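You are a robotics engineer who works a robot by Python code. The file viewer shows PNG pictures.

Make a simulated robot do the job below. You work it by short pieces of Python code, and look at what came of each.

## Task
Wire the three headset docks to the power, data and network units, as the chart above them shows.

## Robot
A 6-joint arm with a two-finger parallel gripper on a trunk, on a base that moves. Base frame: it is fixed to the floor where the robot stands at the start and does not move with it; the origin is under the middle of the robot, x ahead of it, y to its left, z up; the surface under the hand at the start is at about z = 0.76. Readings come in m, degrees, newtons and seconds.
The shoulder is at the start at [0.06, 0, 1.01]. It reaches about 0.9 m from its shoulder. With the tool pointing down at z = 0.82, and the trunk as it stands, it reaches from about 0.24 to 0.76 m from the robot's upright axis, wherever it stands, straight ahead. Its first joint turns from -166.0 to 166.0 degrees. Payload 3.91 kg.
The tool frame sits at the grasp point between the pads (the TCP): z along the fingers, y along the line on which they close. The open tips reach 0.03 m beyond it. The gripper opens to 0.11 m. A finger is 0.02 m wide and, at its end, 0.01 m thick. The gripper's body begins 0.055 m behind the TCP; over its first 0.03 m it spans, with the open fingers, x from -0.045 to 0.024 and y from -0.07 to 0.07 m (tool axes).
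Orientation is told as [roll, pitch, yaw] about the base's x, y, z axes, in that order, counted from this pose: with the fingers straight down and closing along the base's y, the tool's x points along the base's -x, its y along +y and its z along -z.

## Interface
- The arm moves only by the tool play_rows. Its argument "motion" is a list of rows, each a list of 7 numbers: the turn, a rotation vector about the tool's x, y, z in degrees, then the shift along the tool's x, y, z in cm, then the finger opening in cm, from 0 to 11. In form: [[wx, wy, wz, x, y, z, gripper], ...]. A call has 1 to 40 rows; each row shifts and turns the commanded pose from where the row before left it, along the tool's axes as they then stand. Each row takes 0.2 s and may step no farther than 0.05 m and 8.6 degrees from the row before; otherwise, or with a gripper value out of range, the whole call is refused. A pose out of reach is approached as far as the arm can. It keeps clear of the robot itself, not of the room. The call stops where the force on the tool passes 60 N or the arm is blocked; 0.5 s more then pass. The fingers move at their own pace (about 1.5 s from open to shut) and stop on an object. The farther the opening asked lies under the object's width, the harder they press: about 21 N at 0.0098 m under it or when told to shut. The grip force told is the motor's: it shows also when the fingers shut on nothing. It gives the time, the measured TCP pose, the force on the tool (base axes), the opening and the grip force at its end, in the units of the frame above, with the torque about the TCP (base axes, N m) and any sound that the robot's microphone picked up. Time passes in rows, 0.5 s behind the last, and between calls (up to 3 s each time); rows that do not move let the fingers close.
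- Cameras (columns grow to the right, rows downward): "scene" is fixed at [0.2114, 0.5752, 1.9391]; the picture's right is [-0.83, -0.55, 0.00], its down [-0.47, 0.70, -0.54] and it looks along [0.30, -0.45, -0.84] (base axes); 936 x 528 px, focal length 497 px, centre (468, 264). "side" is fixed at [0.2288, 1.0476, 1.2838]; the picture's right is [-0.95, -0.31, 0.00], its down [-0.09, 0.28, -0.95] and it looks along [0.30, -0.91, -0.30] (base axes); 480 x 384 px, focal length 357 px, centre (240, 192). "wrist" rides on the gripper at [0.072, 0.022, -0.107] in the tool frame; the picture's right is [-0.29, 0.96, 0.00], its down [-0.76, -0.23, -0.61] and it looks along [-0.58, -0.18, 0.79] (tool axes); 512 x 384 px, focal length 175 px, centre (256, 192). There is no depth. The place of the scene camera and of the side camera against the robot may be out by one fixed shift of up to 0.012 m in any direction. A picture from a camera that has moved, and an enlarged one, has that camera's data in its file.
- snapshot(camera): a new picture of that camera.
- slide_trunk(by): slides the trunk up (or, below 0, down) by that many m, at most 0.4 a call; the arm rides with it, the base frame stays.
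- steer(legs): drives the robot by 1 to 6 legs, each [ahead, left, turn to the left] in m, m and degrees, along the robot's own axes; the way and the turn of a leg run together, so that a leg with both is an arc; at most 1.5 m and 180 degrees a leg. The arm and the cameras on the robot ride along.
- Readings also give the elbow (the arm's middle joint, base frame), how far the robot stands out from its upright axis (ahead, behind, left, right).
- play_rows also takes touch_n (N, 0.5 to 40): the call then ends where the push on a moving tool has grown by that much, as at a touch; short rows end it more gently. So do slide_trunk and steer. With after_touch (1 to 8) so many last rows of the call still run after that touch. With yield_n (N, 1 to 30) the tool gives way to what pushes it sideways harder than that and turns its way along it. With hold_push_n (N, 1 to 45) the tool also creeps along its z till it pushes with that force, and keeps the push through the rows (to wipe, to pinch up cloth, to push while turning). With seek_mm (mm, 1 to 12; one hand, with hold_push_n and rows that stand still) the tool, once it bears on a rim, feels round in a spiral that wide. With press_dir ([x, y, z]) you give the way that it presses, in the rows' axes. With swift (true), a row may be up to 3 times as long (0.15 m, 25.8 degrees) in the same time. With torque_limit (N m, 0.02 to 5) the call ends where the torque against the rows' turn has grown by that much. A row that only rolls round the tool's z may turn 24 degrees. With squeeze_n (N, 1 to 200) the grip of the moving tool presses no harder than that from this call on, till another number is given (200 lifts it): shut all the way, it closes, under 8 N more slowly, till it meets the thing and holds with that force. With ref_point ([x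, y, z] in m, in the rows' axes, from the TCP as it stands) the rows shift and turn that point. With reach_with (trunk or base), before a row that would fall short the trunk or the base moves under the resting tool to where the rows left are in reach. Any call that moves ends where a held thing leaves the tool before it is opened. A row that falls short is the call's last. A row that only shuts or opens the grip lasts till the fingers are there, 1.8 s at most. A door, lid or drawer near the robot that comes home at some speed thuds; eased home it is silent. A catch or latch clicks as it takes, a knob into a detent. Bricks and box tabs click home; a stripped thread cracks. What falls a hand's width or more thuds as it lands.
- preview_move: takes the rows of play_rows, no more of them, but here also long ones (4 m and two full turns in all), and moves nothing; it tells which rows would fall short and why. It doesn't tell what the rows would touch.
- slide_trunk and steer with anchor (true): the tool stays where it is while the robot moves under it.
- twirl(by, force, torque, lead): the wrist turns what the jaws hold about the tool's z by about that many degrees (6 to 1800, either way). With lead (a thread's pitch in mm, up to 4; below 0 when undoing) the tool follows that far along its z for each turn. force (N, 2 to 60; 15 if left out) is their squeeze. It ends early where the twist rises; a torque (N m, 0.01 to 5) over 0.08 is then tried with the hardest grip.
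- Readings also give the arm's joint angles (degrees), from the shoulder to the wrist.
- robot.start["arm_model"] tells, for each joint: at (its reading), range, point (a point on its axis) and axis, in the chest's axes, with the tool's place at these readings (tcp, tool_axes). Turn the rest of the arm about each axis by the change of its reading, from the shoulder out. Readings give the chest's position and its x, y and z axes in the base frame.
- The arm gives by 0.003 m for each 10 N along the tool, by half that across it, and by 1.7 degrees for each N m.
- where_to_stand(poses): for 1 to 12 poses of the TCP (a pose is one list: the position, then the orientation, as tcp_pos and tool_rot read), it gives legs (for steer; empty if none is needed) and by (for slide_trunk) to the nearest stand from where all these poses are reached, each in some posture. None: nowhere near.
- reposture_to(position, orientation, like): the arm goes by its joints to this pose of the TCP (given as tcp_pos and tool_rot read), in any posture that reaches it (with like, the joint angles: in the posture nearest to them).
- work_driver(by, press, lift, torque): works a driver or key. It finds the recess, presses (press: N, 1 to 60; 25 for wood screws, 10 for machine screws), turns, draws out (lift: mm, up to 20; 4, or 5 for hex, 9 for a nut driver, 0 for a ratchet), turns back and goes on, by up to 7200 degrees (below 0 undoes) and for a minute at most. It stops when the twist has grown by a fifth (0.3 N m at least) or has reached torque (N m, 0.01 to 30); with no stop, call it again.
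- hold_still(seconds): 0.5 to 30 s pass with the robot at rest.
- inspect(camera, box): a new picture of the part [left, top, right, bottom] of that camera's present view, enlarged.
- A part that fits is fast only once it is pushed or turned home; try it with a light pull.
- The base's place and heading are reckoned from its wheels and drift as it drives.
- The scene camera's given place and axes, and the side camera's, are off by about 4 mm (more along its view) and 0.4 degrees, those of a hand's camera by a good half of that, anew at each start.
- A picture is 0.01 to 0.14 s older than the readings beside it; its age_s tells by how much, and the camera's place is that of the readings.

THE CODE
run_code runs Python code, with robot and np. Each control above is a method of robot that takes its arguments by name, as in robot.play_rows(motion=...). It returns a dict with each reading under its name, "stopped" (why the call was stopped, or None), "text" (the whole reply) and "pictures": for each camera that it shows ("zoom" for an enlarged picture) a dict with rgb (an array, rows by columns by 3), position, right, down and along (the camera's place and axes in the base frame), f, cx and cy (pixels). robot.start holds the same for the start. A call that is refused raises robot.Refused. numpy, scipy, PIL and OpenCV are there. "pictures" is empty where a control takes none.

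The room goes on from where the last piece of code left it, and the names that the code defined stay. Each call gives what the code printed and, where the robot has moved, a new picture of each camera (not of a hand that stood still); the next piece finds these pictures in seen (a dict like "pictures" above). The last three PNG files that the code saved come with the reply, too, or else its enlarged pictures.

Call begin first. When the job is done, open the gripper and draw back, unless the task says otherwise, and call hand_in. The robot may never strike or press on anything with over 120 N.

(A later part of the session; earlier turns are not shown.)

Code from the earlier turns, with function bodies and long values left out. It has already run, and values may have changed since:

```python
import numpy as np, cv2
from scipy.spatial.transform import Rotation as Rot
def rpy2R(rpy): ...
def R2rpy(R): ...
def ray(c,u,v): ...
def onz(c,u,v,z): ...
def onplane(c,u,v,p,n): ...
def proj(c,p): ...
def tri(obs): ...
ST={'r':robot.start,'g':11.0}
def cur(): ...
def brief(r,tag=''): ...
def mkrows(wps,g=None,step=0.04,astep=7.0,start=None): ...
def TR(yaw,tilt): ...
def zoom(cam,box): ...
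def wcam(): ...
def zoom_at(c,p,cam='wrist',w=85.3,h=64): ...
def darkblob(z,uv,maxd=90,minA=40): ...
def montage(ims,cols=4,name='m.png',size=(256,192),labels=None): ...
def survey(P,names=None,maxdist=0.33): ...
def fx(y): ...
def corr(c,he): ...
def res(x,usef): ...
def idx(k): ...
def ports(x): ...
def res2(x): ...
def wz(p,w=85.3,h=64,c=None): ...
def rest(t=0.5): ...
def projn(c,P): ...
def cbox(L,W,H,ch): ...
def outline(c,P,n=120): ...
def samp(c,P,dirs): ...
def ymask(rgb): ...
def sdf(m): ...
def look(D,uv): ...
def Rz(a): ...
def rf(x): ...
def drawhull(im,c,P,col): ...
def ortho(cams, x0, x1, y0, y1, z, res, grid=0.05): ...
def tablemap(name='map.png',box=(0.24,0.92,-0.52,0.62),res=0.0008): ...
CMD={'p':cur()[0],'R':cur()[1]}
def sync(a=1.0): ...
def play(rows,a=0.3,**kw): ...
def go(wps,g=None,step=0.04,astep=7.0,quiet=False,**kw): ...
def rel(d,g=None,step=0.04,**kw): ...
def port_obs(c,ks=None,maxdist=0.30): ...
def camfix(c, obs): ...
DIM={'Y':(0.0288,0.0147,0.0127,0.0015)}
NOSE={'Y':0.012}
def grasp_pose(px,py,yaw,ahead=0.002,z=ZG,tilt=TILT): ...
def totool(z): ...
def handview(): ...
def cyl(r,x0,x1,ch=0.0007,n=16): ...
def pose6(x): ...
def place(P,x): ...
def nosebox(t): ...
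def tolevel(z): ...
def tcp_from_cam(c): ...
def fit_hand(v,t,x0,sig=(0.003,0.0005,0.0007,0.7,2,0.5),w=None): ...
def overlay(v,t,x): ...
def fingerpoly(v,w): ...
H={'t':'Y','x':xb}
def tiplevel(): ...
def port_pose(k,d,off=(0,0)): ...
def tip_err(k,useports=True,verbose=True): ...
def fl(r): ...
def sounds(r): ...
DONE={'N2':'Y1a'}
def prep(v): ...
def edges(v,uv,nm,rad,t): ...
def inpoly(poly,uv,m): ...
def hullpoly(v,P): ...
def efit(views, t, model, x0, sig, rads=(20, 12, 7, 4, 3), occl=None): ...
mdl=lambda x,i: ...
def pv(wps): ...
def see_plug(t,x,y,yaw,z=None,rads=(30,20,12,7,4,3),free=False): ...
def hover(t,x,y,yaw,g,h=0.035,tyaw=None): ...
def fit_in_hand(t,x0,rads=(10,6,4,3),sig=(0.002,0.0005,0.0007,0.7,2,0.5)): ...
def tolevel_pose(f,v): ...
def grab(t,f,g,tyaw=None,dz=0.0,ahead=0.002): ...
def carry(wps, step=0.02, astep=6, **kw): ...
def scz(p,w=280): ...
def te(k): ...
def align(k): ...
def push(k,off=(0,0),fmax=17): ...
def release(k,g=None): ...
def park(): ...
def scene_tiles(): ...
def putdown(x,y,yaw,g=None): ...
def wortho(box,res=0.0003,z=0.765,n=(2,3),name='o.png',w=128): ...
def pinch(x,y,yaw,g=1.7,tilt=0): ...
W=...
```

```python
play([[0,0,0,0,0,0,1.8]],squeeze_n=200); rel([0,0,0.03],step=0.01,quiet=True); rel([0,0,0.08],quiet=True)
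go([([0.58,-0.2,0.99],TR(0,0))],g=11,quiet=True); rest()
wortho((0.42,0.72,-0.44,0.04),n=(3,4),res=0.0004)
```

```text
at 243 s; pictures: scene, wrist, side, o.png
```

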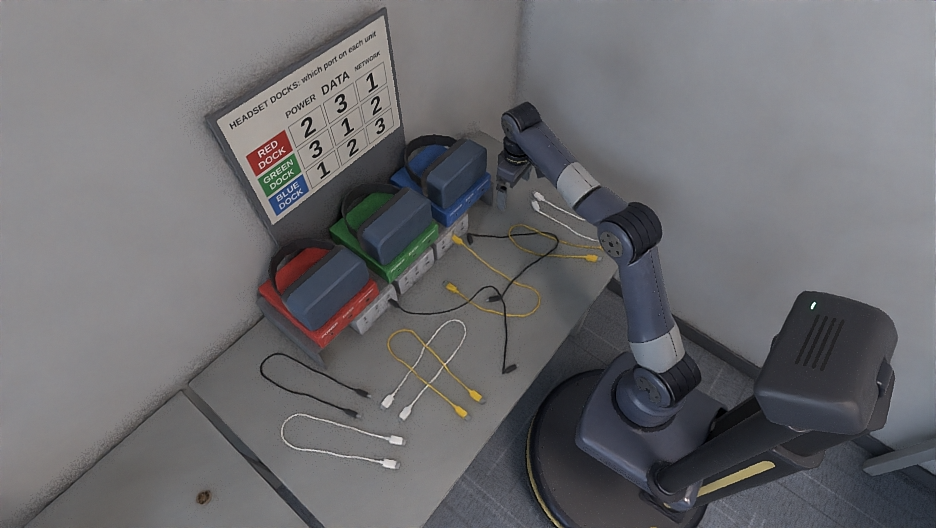

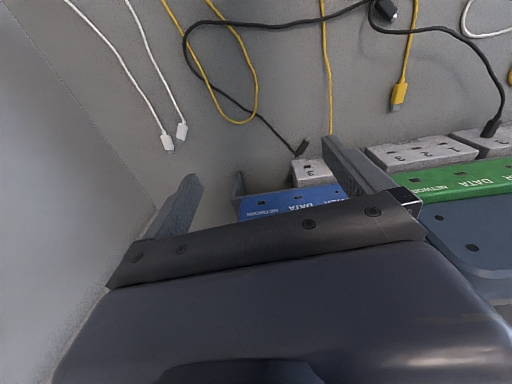

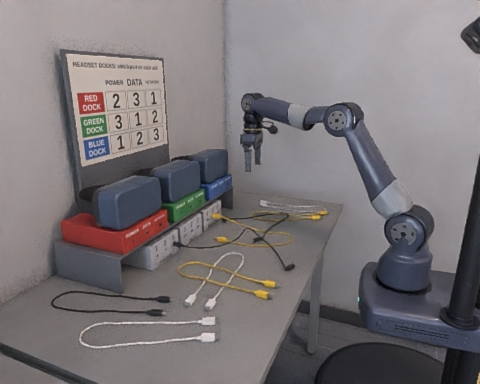

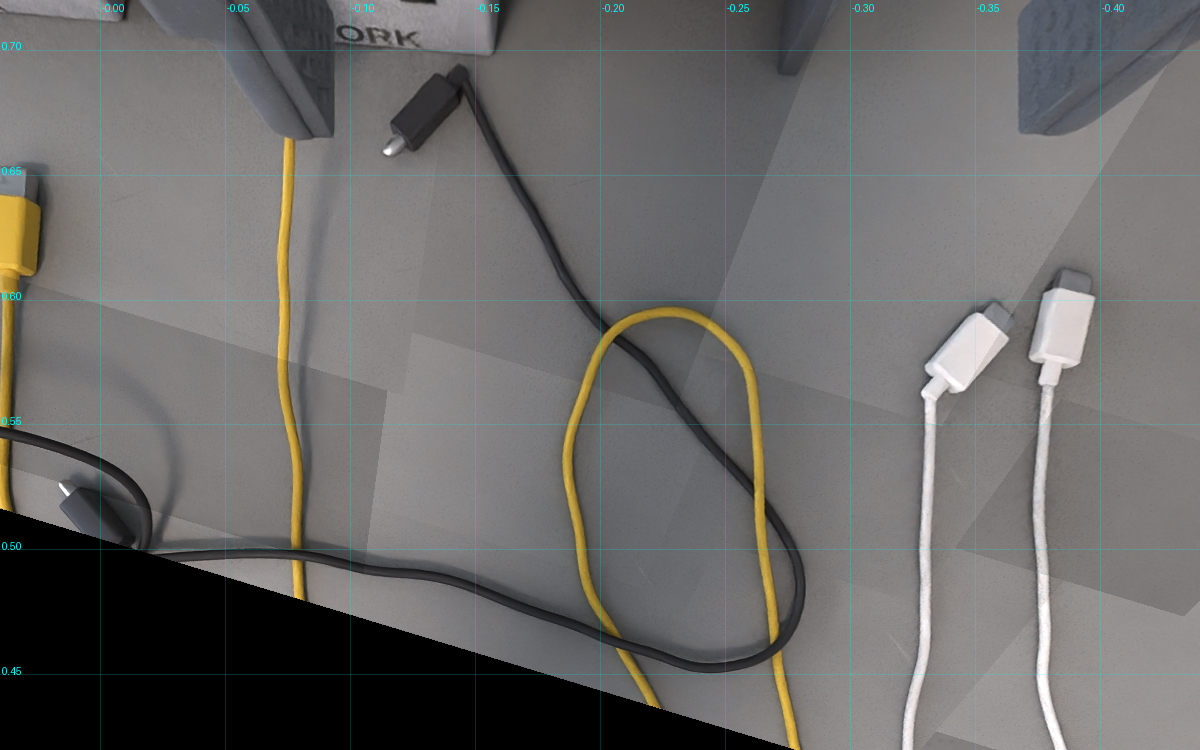

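```python
def trunk(by):
    r=robot.slide_trunk(by=by,anchor=True); ST['r']=r; sync(); print('trunk',r['trunk travel left (down, up)'],r['stopped'])
go([([0.47,-0.24,0.9],TR(45,0)),([0.453,-0.24,0.86],TR(90,0))],g=1.7,quiet=True)
ims=pinch(0.453,-0.24,90)
rel([0.005,0,0.03],step=0.01); trunk(0.14)
W=[([0.52,-0.28,0.90],TR(70,0)),([0.575,-0.29,0.99],TR(60,0))]
print(pv(W)); go(W,step=0.012,astep=3); rest()
b=scz([0.55,-0.2,0.80],w=220); a=zoom('side',[200,130,340,250])
```

```text
t 251.0 p [0.4542, -0.2408, 0.79] rot [0.0, 0.0, 90.1] F [1.2, -0.1, 1.1] w 0.0172 gf 0.0 stop stopped in row 10: the force on the tool changed by as much as was asked; the commanded pose now lies on the row's line, as far along as the tool got
 t 253.4 p [0.4536, -0.2401, 0.791] rot [-0.1, 0.1, 90.0] F [-0.7, -0.5, -0.3] w 0.0034 gf 12.1 stop None
 t 254.6 p [0.4565, -0.2407, 0.8203] rot [-0.1, 0.1, 90.3] F [-0.7, 0.1, -0.6] w 0.0034 gf 11.6 stop None
trunk [-0.451, 0.139] None
every row is in reach
 t 261.7 p [0.5737, -0.2888, 0.9901] rot [0.3, 0.1, 59.8] F [-0.4, -0.7, -0.8] w 0.0034 gf 11.8 stop None
at 262 s; pictures: scene, wrist, side, 833_zoom.png, 840_zoom.png, 841_zoom.png
```

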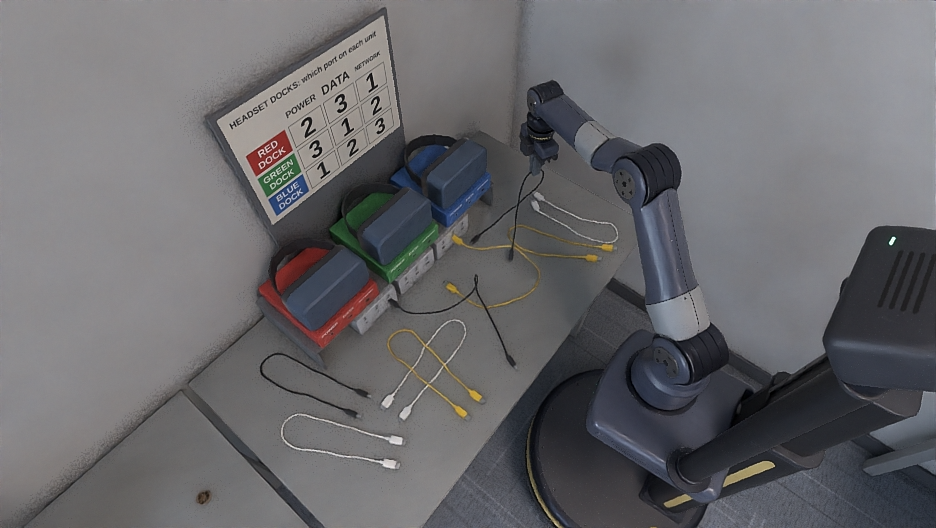

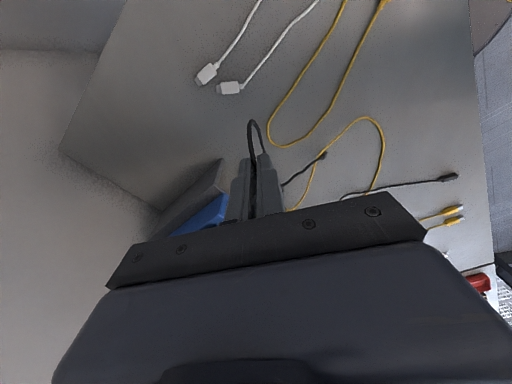

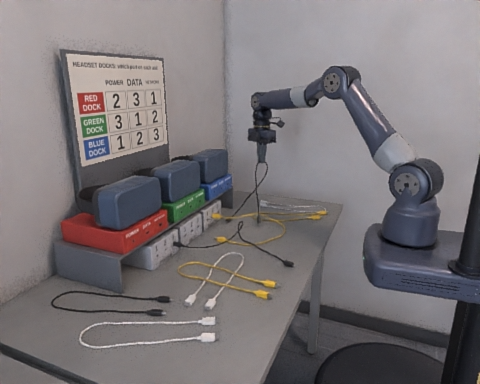

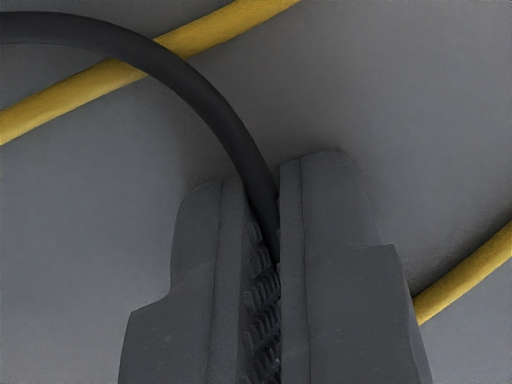

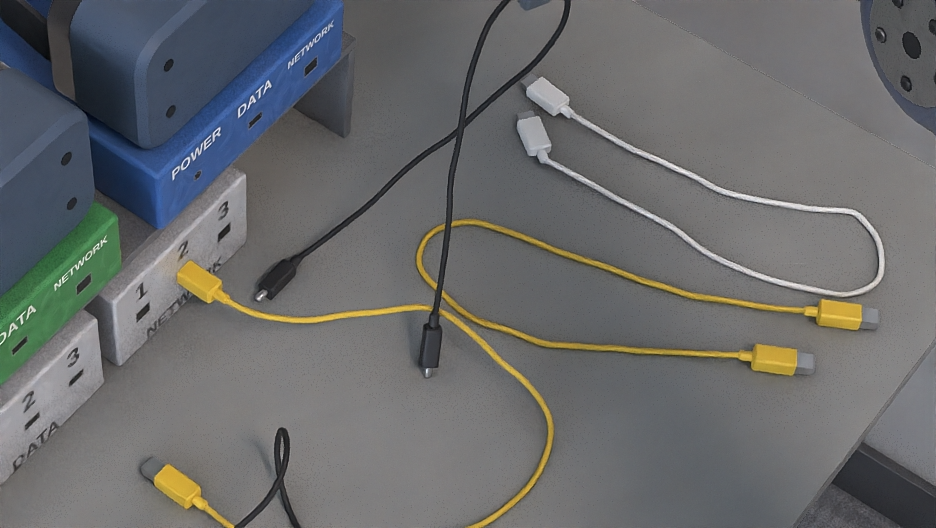

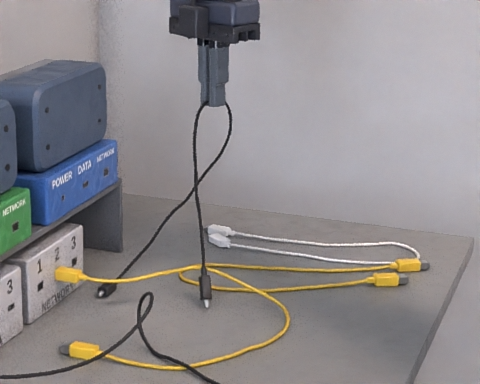

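```python
W=[([0.56,-0.24,1.06],TR(60,0)),([0.52,-0.18,1.16],TR(60,10)),([0.45,0.05,1.17],TR(60,15)),([0.41,0.35,1.17],TR(70,25)),([0.41,0.58,1.16],TR(75,38))]
print(pv(W)); go(W,step=0.02,astep=3); rest(3)
a=zoom('side',[150,100,430,380])
W=[([0.41,0.585,1.08],TR(75,35)),([0.405,0.55,0.99],TR(80,25)),([0.395,0.47,0.90],TR(85,10)),([0.385,0.40,0.83],TR(88,0)),([0.38,0.365,0.797],TR(88,0))]
print(pv(W))
```

```text
every row is in reach
 t 274.5 p [0.412, 0.5793, 1.1592] rot [-0.1, -37.8, 75.0] F [0.7, 0.4, 0.3] w 0.0034 gf 11.5 stop None
every row is in reach
at 278 s; pictures: scene, wrist, side, 847_zoom.png
```

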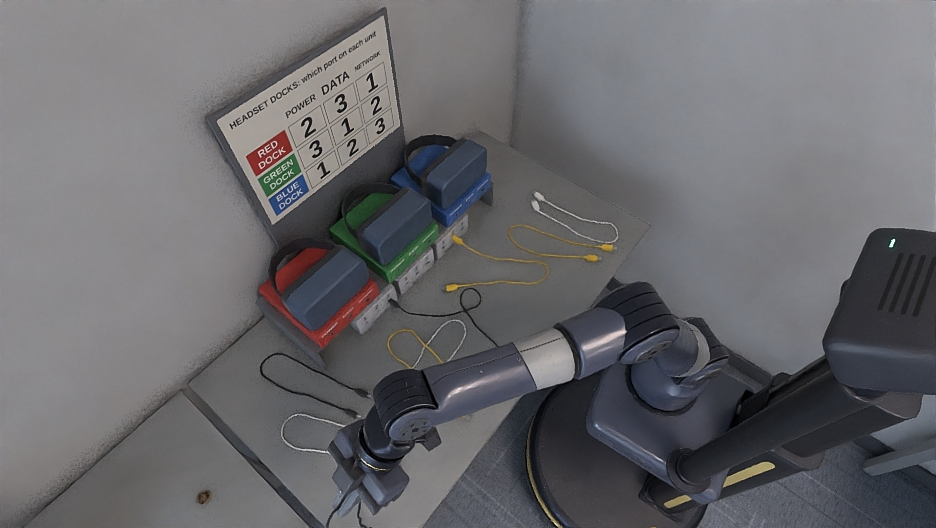

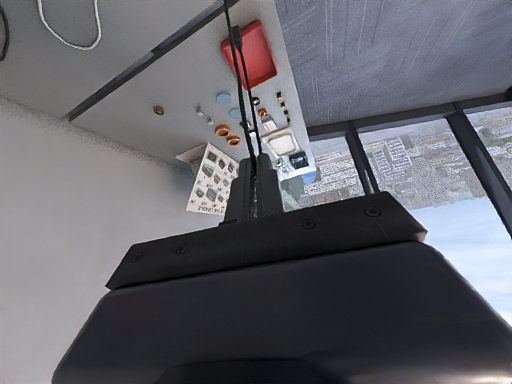

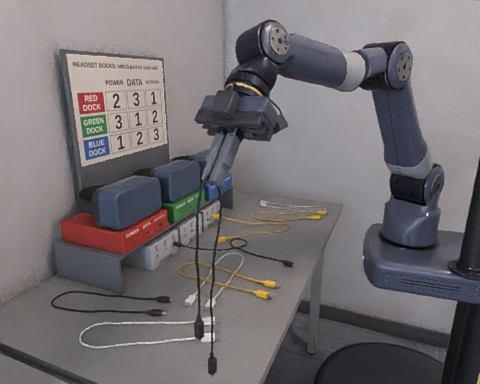

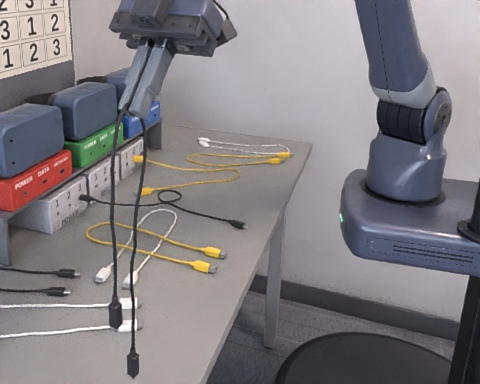

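```python
go(W,step=0.012,astep=3); rest()
play([[0,0,0,0,0,0,1.8]],squeeze_n=200); rel([0,0,0.03],step=0.01,quiet=True); rel([0,0,0.08],quiet=True)
go([([0.41,0.50,0.95],TR(80,10))],g=11,quiet=True); rest()
wortho((0.32,0.52,0.30,0.68),n=(2,3),res=0.0005)
go([([0.42,0.2,1.0],TR(30,10))],quiet=True)
trunk(-0.14)
park(); T=tablemap()
```

```text
t 287.5 p [0.3807, 0.3672, 0.7977] rot [0.1, 0.1, 87.9] F [0.1, -0.3, -0.3] w 0.0034 gf 11.8 stop None
trunk [-0.311, 0.279] None
at 302 s; pictures: scene, wrist, side, o.png, map.png
```

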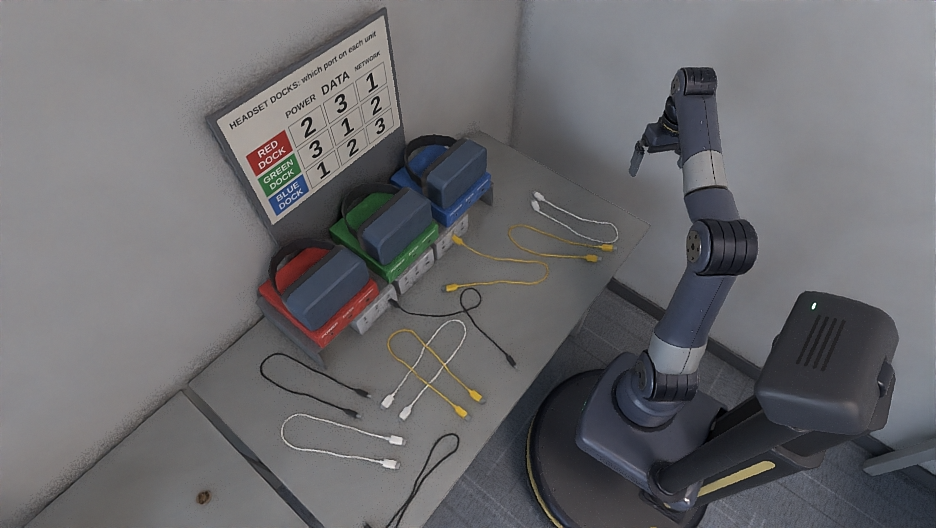

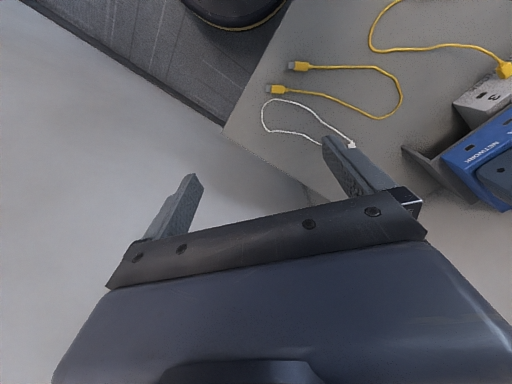

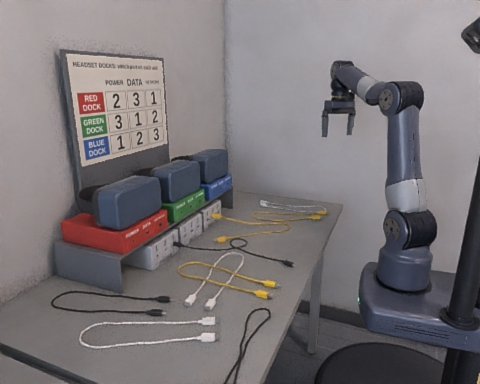

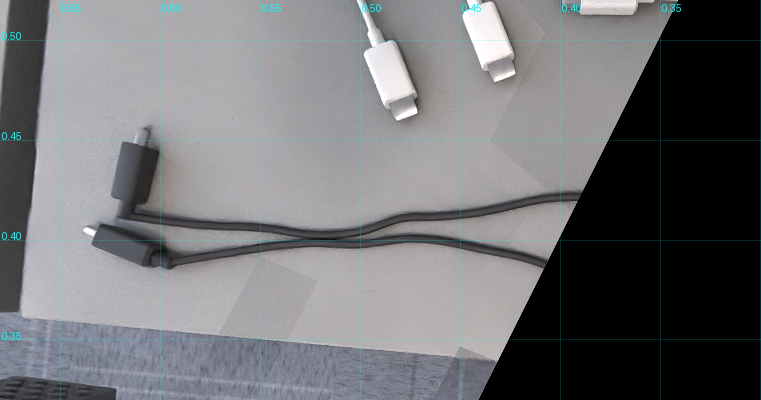

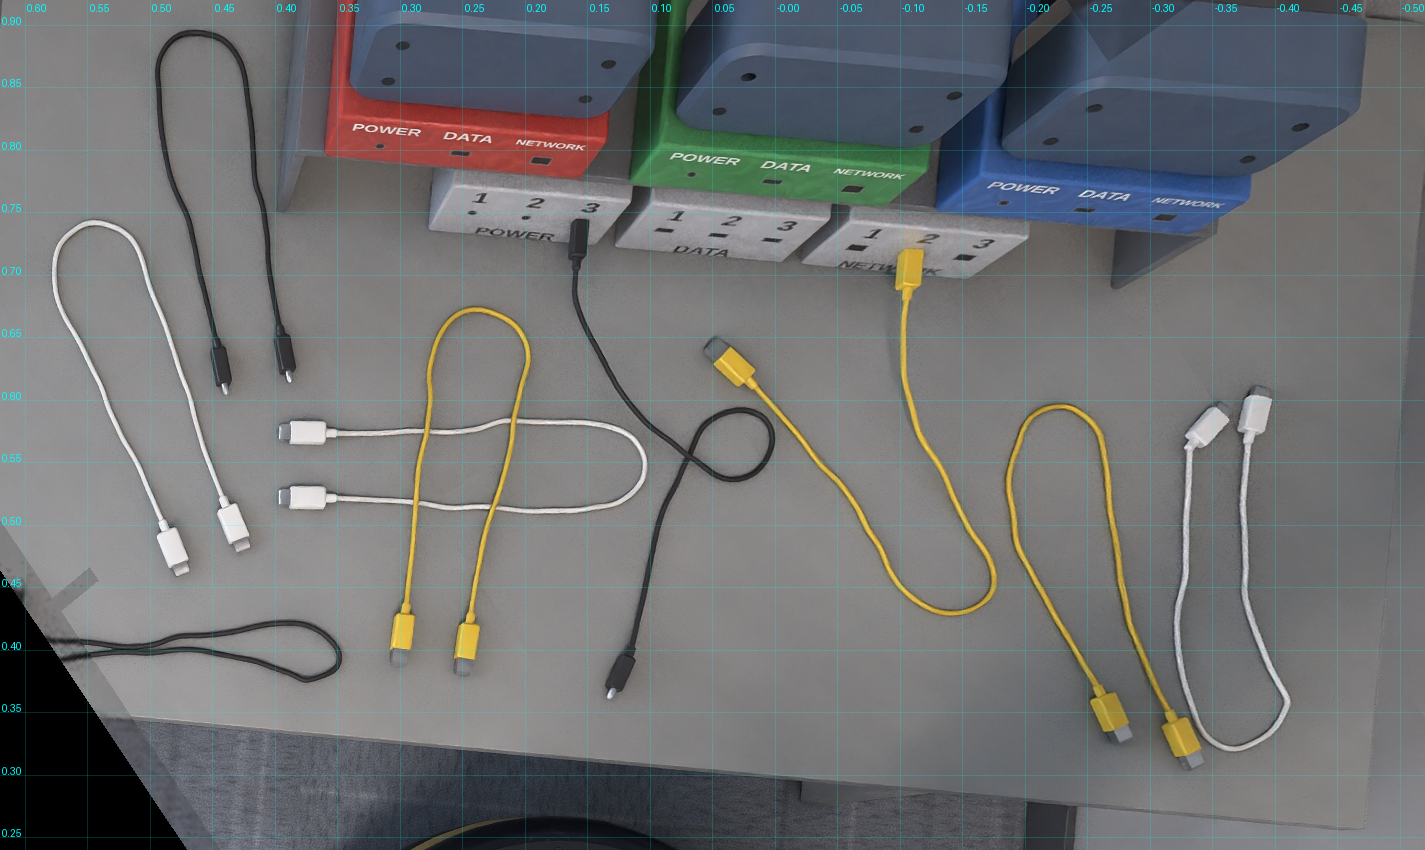

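```python
def approach(x,y,yaw,g,z=0.93):
    # travel high, turning the short or the allowed way round (yaw as given)
    p,R=grasp_pose(x,y,yaw,z=z); p0=CMD['p']; y0=np.degrees(np.arctan2(-CMD['R'][0,1],CMD['R'][1,1]))
    a0=np.degrees(np.arctan2(p0[1],p0[0]-0.06)); a1=np.degrees(np.arctan2(p[1],p[0]-0.06))
    r0=(y0-a0+180)%360-180; r1=(yaw-a1+180)%360-180
    W=[]
    rr0=np.hypot(p0[0]-0.06,p0[1]); rr1=np.hypot(p[0]-0.06,p[1])
    for s in (0.33,0.66):
        a=np.radians(a0+(a1-a0)*s); rr=min(rr0+(rr1-rr0)*s,0.56)
        W.append(([0.06+rr*np.cos(a),rr*np.sin(a),max(z,p0[2]+(z-p0[2])*s)],TR(np.degrees(a)+r0+(r1-r0)*s,15)))
    W.append((p,R)); t=pv(W)
    if 'every row is in reach' not in t: print('PREVIEW',t); return False
    go(W,g=g,quiet=True,step=0.045,astep=8); return True
def pick(t,x,y,yaw,g=None,qmin=0.5,**kw):
    g=g or round(DIM[t][1]*100+1.3,1)
    if not approach(x,y,yaw,g): return None
    f,q,im=hover(t,x,y,yaw,g); ims=[im]; ok=False
    if q>qmin and abs(f[5]-yaw)<15: ims+=grab(t,f,g,**kw); ok=True
    montage(ims,cols=3,size=(512,384),name='pick.png'); return ok
if pick('Y',0.627,0.035,42):
    carry([(0.61,0.025,0.81,45),(0.50,0.02,0.83,70),(0.40,0.02,0.82,100),(0.36,0.025,0.80,115)],step=0.015)
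    putdown(0.36,0.025,115)
```

```text
seen [ 0.6242  0.0332  0.7688 -0.7781 -0.5623 47.3351] q 0.9 joints [5.0, 36.8, 0.0, 79.4, 30.5, 46.4, -65.1]
low [ 0.0128  0.0015 -0.0366 -0.3742 -0.2292 -0.1259] 0.9
down [ 0.0122 -0.0005 -0.024   0.0158 -1.0943  0.2841] 0.9 F [-0.9, 0.0, -0.3] z 0.7924
closed 0.014 21.1 [-0.4, -0.9, -0.6]
in hand [ 0.0115  0.0003 -0.0232  0.129  -1.2288  0.5046] 0.55
 t 317.2 p [0.364, 0.016, 0.8244] rot [0.3, -29.8, 114.8] F [-0.3, -0.3, -0.2] w 0.014 gf 20.5 stop None
  joints [12.5, 20.6, 0.0, 105.0, 24.0, 75.1, -138.0] []
  joints [12.8, 22.0, 0.0, 105.8, 24.2, 73.2, -139.1] []
 t 319.7 p [0.3642, 0.0149, 0.7922] rot [0.2, -29.8, 114.8] F [-0.2, 0.0, 0.7] w 0.014 gf 20.9 stop stopped in row 5: the force on the tool changed by as much as was asked; the commanded pose now lies on the row's line, as far along as the tool got
at 322 s; pictures: scene, wrist, side, pick.png
```

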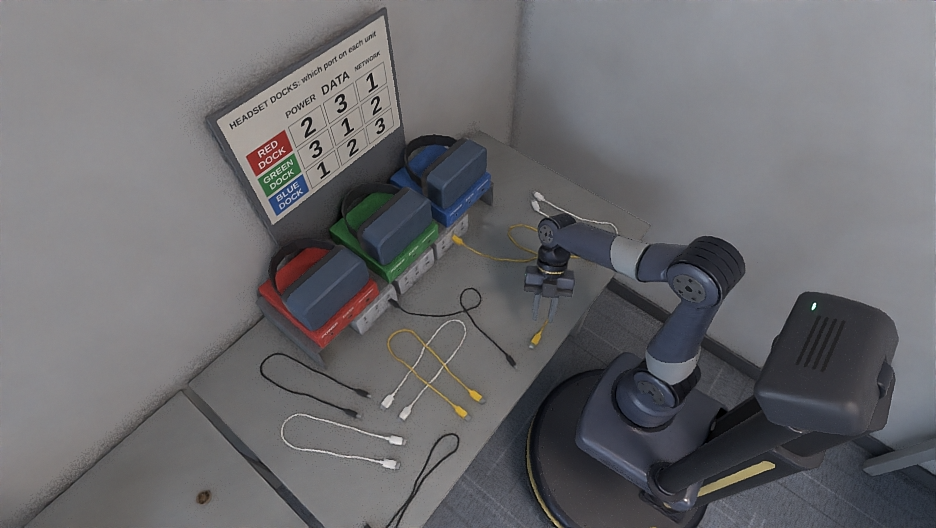

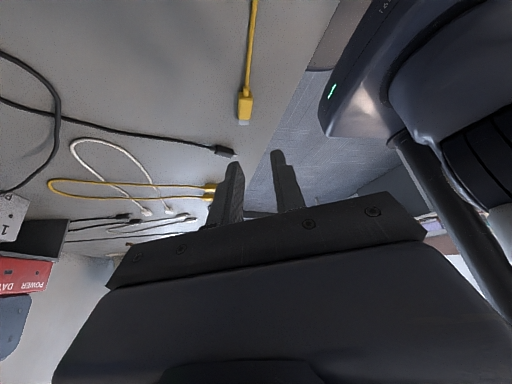

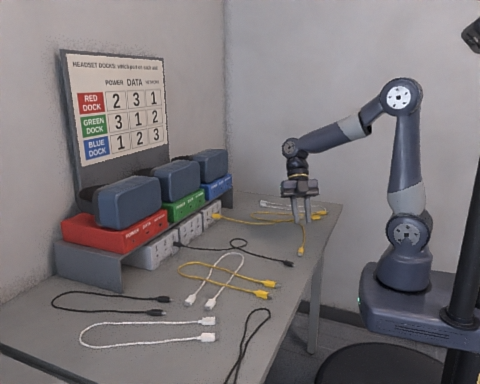

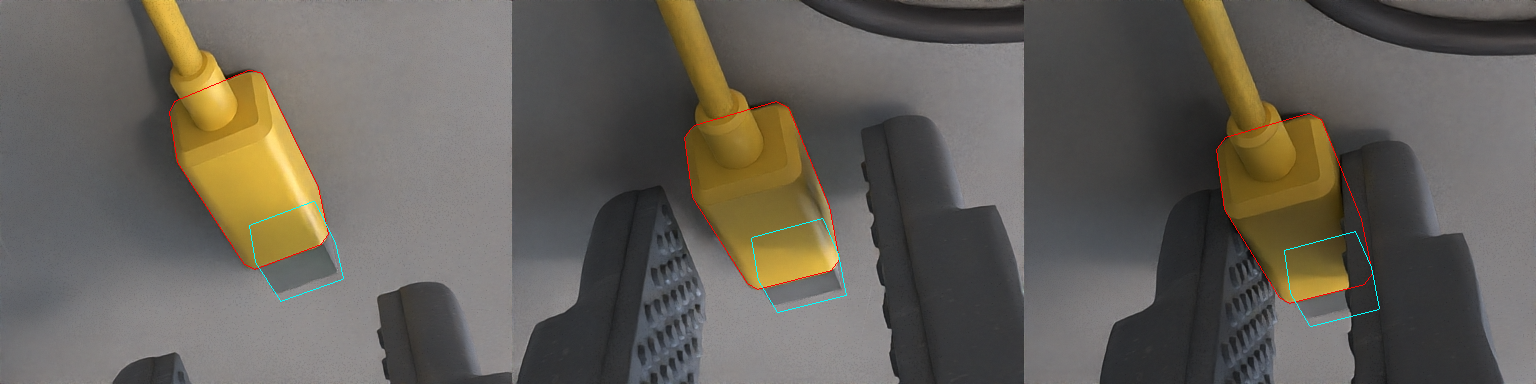

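```python
if pick('Y',0.408,0.247,-5):
    carry([(0.408,0.24,0.83,0),(0.42,0.14,0.86,45),(0.47,0.03,0.85,95),(0.51,-0.04,0.81,125)],step=0.015)
    putdown(0.51,-0.04,125)
    park(); T=tablemap()
```

```text
seen [ 0.4065  0.2476  0.7696  0.8868 -0.6698 -8.0351] q 0.79 joints [-47.5, 19.1, 0.0, 106.6, -37.0, 40.9, 78.1]
low [ 0.0123 -0.0018 -0.0389 -0.1708 -0.4171 -0.1523] 0.78
down [ 0.0118  0.0008 -0.0233  0.1596 -0.859   0.0294] 0.75 F [-0.1, -0.3, -1.2] z 0.7927
closed 0.0139 20.9 [0.1, 0.0, 0.2]
in hand [ 0.0115  0.0004 -0.0227  0.1423 -1.0072  0.3752] 0.35
 t 339.9 p [0.5163, -0.0491, 0.8314] rot [-0.3, -30.3, 125.1] F [-0.6, 0.3, -0.3] w 0.014 gf 20.7 stop None
  joints [14.6, 43.3, 0.0, 67.5, 19.3, 92.9, -142.7] []
  joints [14.4, 44.6, 0.0, 68.8, 19.1, 89.9, -143.4] []
at 352 s; pictures: scene, wrist, side, pick.png, map.png
```

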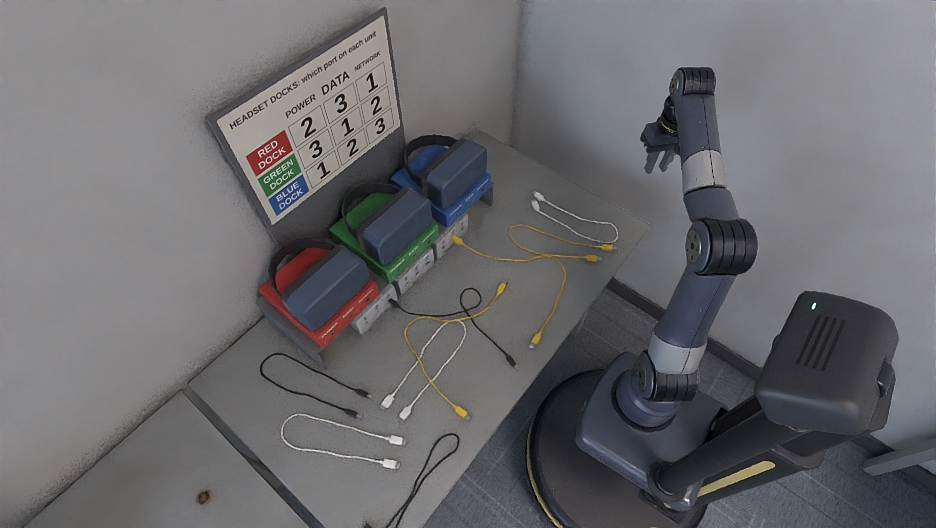

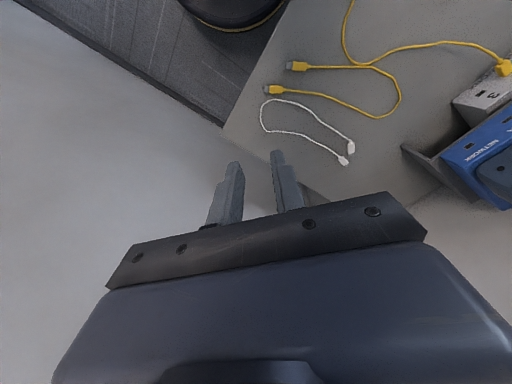

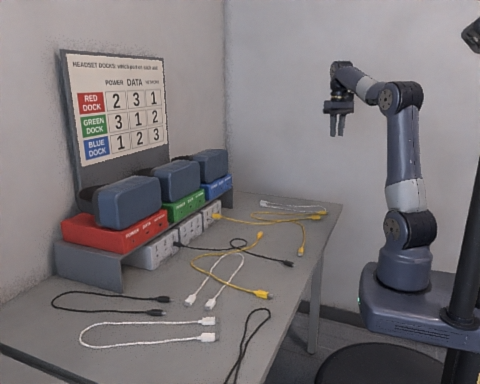

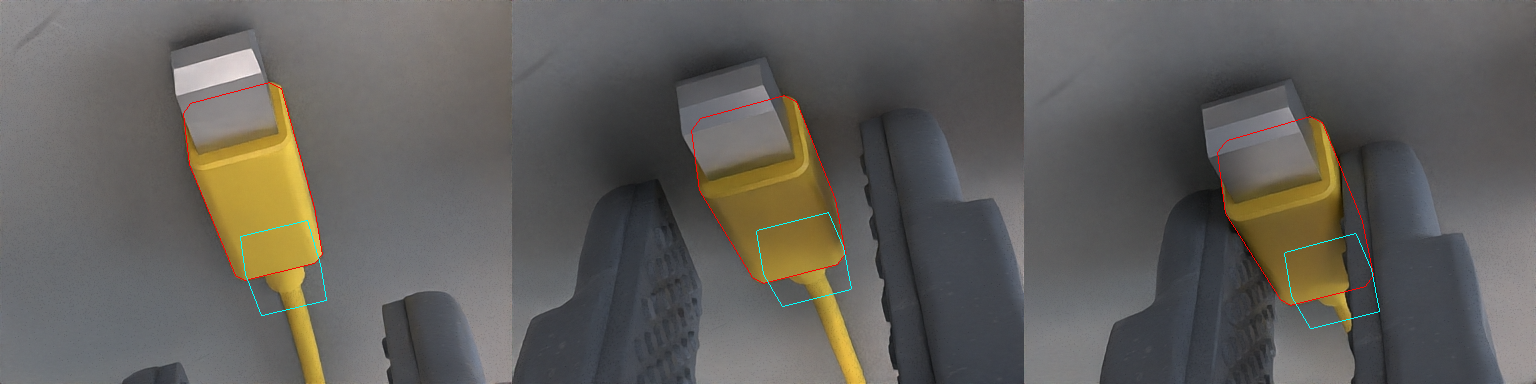

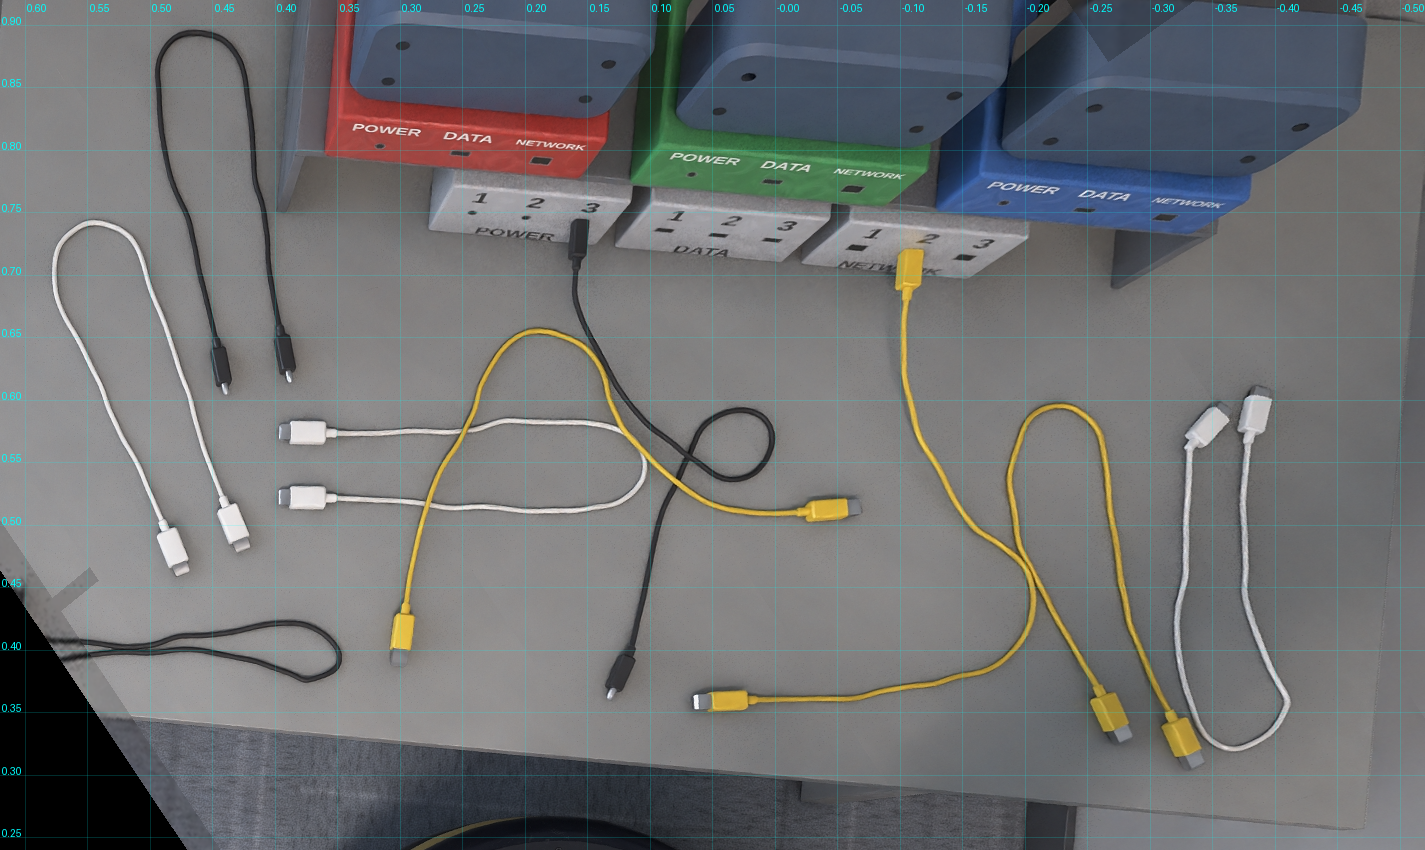

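```python
def insert(k):
    im=align(k); ok=push(k); ims=[im,handview()['rgb']]
    if ok:
        im=release(k)
        if im is not None: ims.append(im); DONE[k]=H['t']
    montage(ims,cols=3,size=(512,384),name='ins.png'); return k in DONE
NOSE['Y']=0.0125
if pick('Y',0.512,-0.042,-87):
    carry([(0.512,-0.042,0.82,-80),(0.55,-0.05,0.84,-45),(0.61,-0.042,0.825,-5.2)],step=0.015)
    print(insert('N1'))
```

```text
seen [  0.5116  -0.0403   0.7692  -0.3725  -0.6538 -85.3223] q 0.91 joints [-9.0, 33.0, 0.0, 86.1, -32.4, 68.2, 110.5]
low [ 0.0133 -0.0002 -0.0363 -0.7181 -0.5121 -0.0334] 0.89
down [ 0.0125  0.0014 -0.024  -0.1075 -1.1661  0.3015] 0.9 F [-0.4, -0.6, -0.4] z 0.7924
closed 0.0138 21.6 [0.8, 0.3, 1.0]
in hand [ 0.0121  0.0003 -0.0235 -0.072  -1.3428  0.4874] 0.56
 t 365.3 p [0.5972, -0.0393, 0.8491] rot [0.0, -29.9, -4.9] F [0.5, -0.5, -0.1] w 0.0138 gf 20.8 stop None
  joints [4.0, 28.6, 0.0, 88.0, -0.8, 33.5, 1.4] []
in hand [ 0.0119  0.0004 -0.0233  0.0486 -1.1065  0.6003] 0.56 change mm [-0.2  0.1  0.1]
 at [-15.7   0.5  -0.4] 4
 at [-4.5 -0.6 -0.1] 4
   [-3.3 -0.1 -0.1] [-0.2  0.4 -0.4] []
   [-0.8 -0.1  0.5] [ 0.4  0.2 -0.7] []
   [ 0.5  0.5 -0.5] [0.5 1.2 0.3] []
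   [ 2.1 -0.4  0.3] [-1.6  0.9  1.4] []
   [4.2 0.1 0.2] [-3.   0.9  1.7] []
   [5.8 0.1 0.3] [-3.4  0.2  0.1] []
   [7.  0.  0.3] [-4.2  1.   1.8] []
   [7.9 0.1 0.3] [-6.4 -0.5  1.3] []
   [8.5 0.2 0.3] [-8.7  0.4  0.1] []
   [11.2  0.2  0.3] [-7.9  0.2  0.5] []
   [12.6  0.2  0.3] [-7.8 -0.2  1.7] ['heard: snap']
   [13.6  0.2  0.3] [-8.7  1.7  1.7] []
   [13.6  0.2  0.2] [-14.    1.7   3. ] []
!! off target: low a turn about the tool's z of: [170.0, -170.0]
trunk travel left (down, up): [-0.311, 0.279]
robot x, y, heading: [-0.0056, 0.0014, 0.2]
stands out: [0.707, 0.296, 0.296, 0.296]
chest position: [-0.0006, 0.0006, 0.8698]
chest axes: [[1.0, 0.0, 0.0004], [0.0, 1.0, -0.0005], [-0.0004, 0.0005, 1.0]]
   [13.6  0.2  0.2] [-19.    0.7   3.3] []
depth 13.6 of 12.5 snap True
!! off target: turn about the tool's z of: [170.0, -170.0]
trunk travel left (down, up): [-0.311, 0.279]
robot x, y, heading: [-0.0054, 0.0014, 0.2]
stands out: [0.707, 0.296, 0.296, 0.296]
chest position: [0.0007, 0.0014, 0.8692]
chest axes: [[1.0, -0.0001, -0.0013], [0.0001, 1.0, -0.0003], [0.0013, 0.0003, 1.0]]
pull [ 5.7 -1.1  1.6] depth [13.5  0.2  0.4] []
True
at 387 s; pictures: scene, wrist, side, pick.png, ins.png
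```

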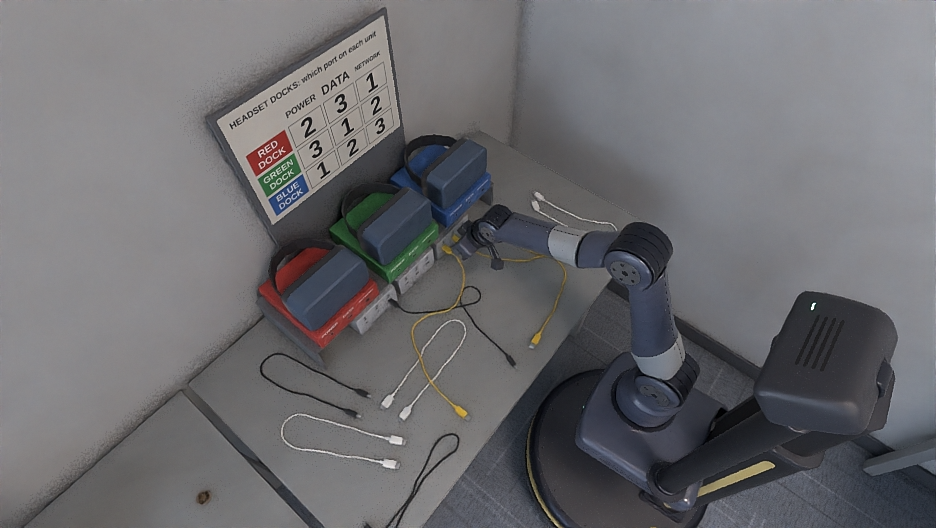

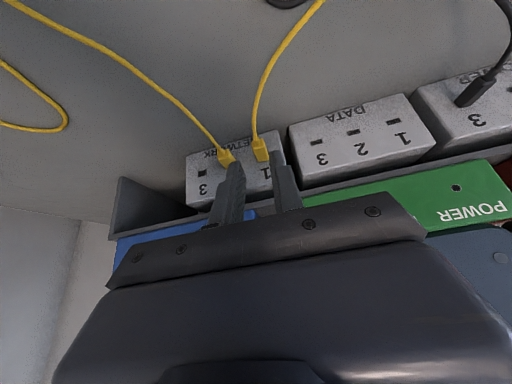

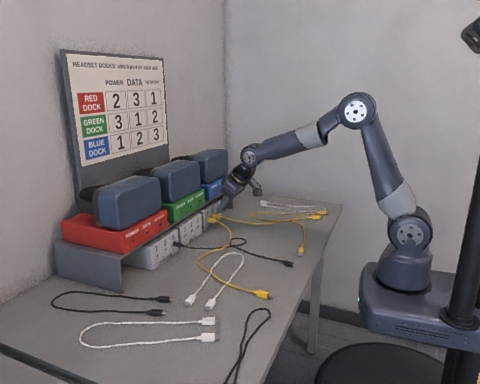

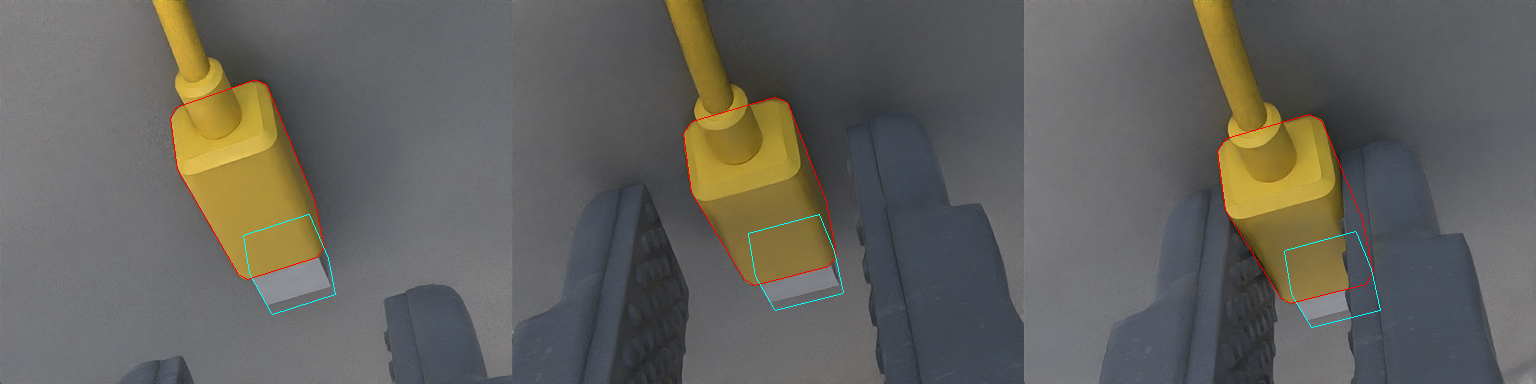

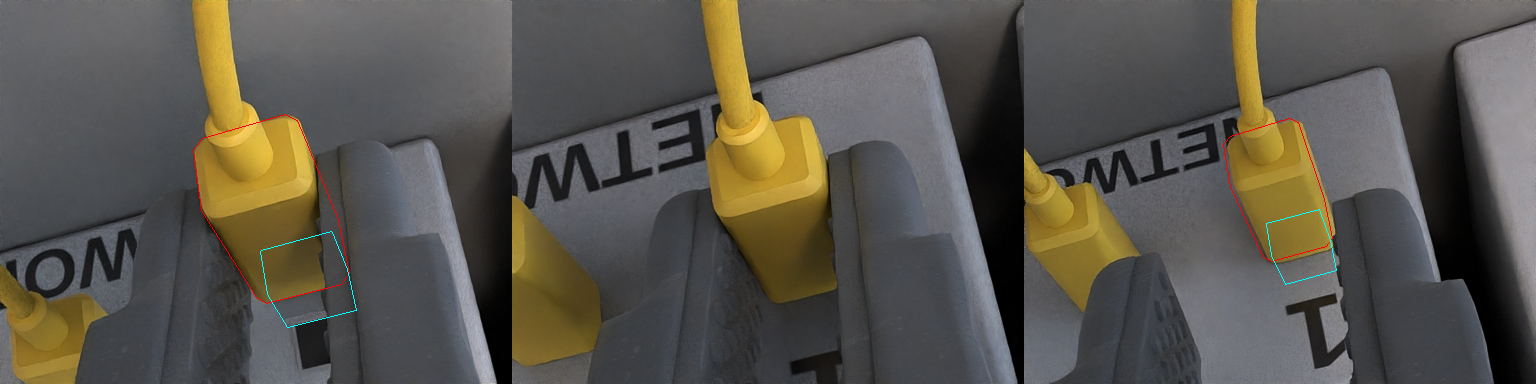

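```python
def play(rows,a=0.3,**kw):
    r=robot.play_rows(motion=rows,**kw); ST['r']=r; ST['g']=rows[-1][6]
    for w in rows:
        CMD['p']=CMD['p']+CMD['R']@np.array(w[3:6])/100; CMD['R']=CMD['R']@Rot.from_rotvec(np.radians(w[:3])).as_matrix()
    big=a>0 and np.linalg.norm(cur()[0]-CMD['p'])>0.008
    sync(1.0 if (r['stopped'] or 'hold_push_n' in kw or 'yield_n' in kw or big) else a)
    if big and not r['stopped'] and 'hold_push_n' not in kw: print('!! off target:',r['text'][-200:])
    return r
NOSE['Y']=0.012
if pick('Y',0.416,0.298,174):
    carry([(0.41,0.29,0.88,170),(0.35,0.15,0.98,140),(0.31,0.06,0.93,125),(0.33,0.16,0.85,110),(0.375,0.27,0.80,100)],step=0.015)
    putdown(0.375,0.27,100)
    park(); T=tablemap()
```

```text
seen [  0.4138   0.298    0.7692  -0.0168  -0.4907 171.9279] q 0.9 joints [-31.1, 46.5, 0.0, 62.9, 18.0, 95.3, -145.0]
low [ 0.0143  0.0015 -0.0392 -0.1014 -0.4185 -0.1856] 0.9
down [ 0.0112  0.0006 -0.0236 -0.2895 -0.3335 -0.2246] 0.89 F [-0.6, 0.4, 0.6] z 0.7929
closed 0.014 20.7 [-0.1, -0.1, 0.5]
in hand [ 0.0109  0.0006 -0.0234  0.1735  0.1214  0.3684] 0.54
 t 409.5 p [0.3789, 0.2601, 0.8266] rot [-0.1, -29.6, 100.2] F [0.7, -0.5, 0.2] w 0.014 gf 20.9 stop None
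  joints [-25.3, 22.4, 0.0, 101.8, 36.5, 53.4, -96.5] []
  joints [-25.1, 23.7, 0.0, 102.9, 38.1, 51.5, -98.3] []
 t 412.2 p [0.3776, 0.2587, 0.7933] rot [0.0, -29.9, 99.7] F [-0.3, -0.3, 0.3] w 0.014 gf 20.3 stop stopped in row 6: the force on the tool changed by as much as was asked; the commanded pose now lies on the row's line, as far along as the tool got
at 421 s; pictures: scene, wrist, side, pick.png, map.png
```

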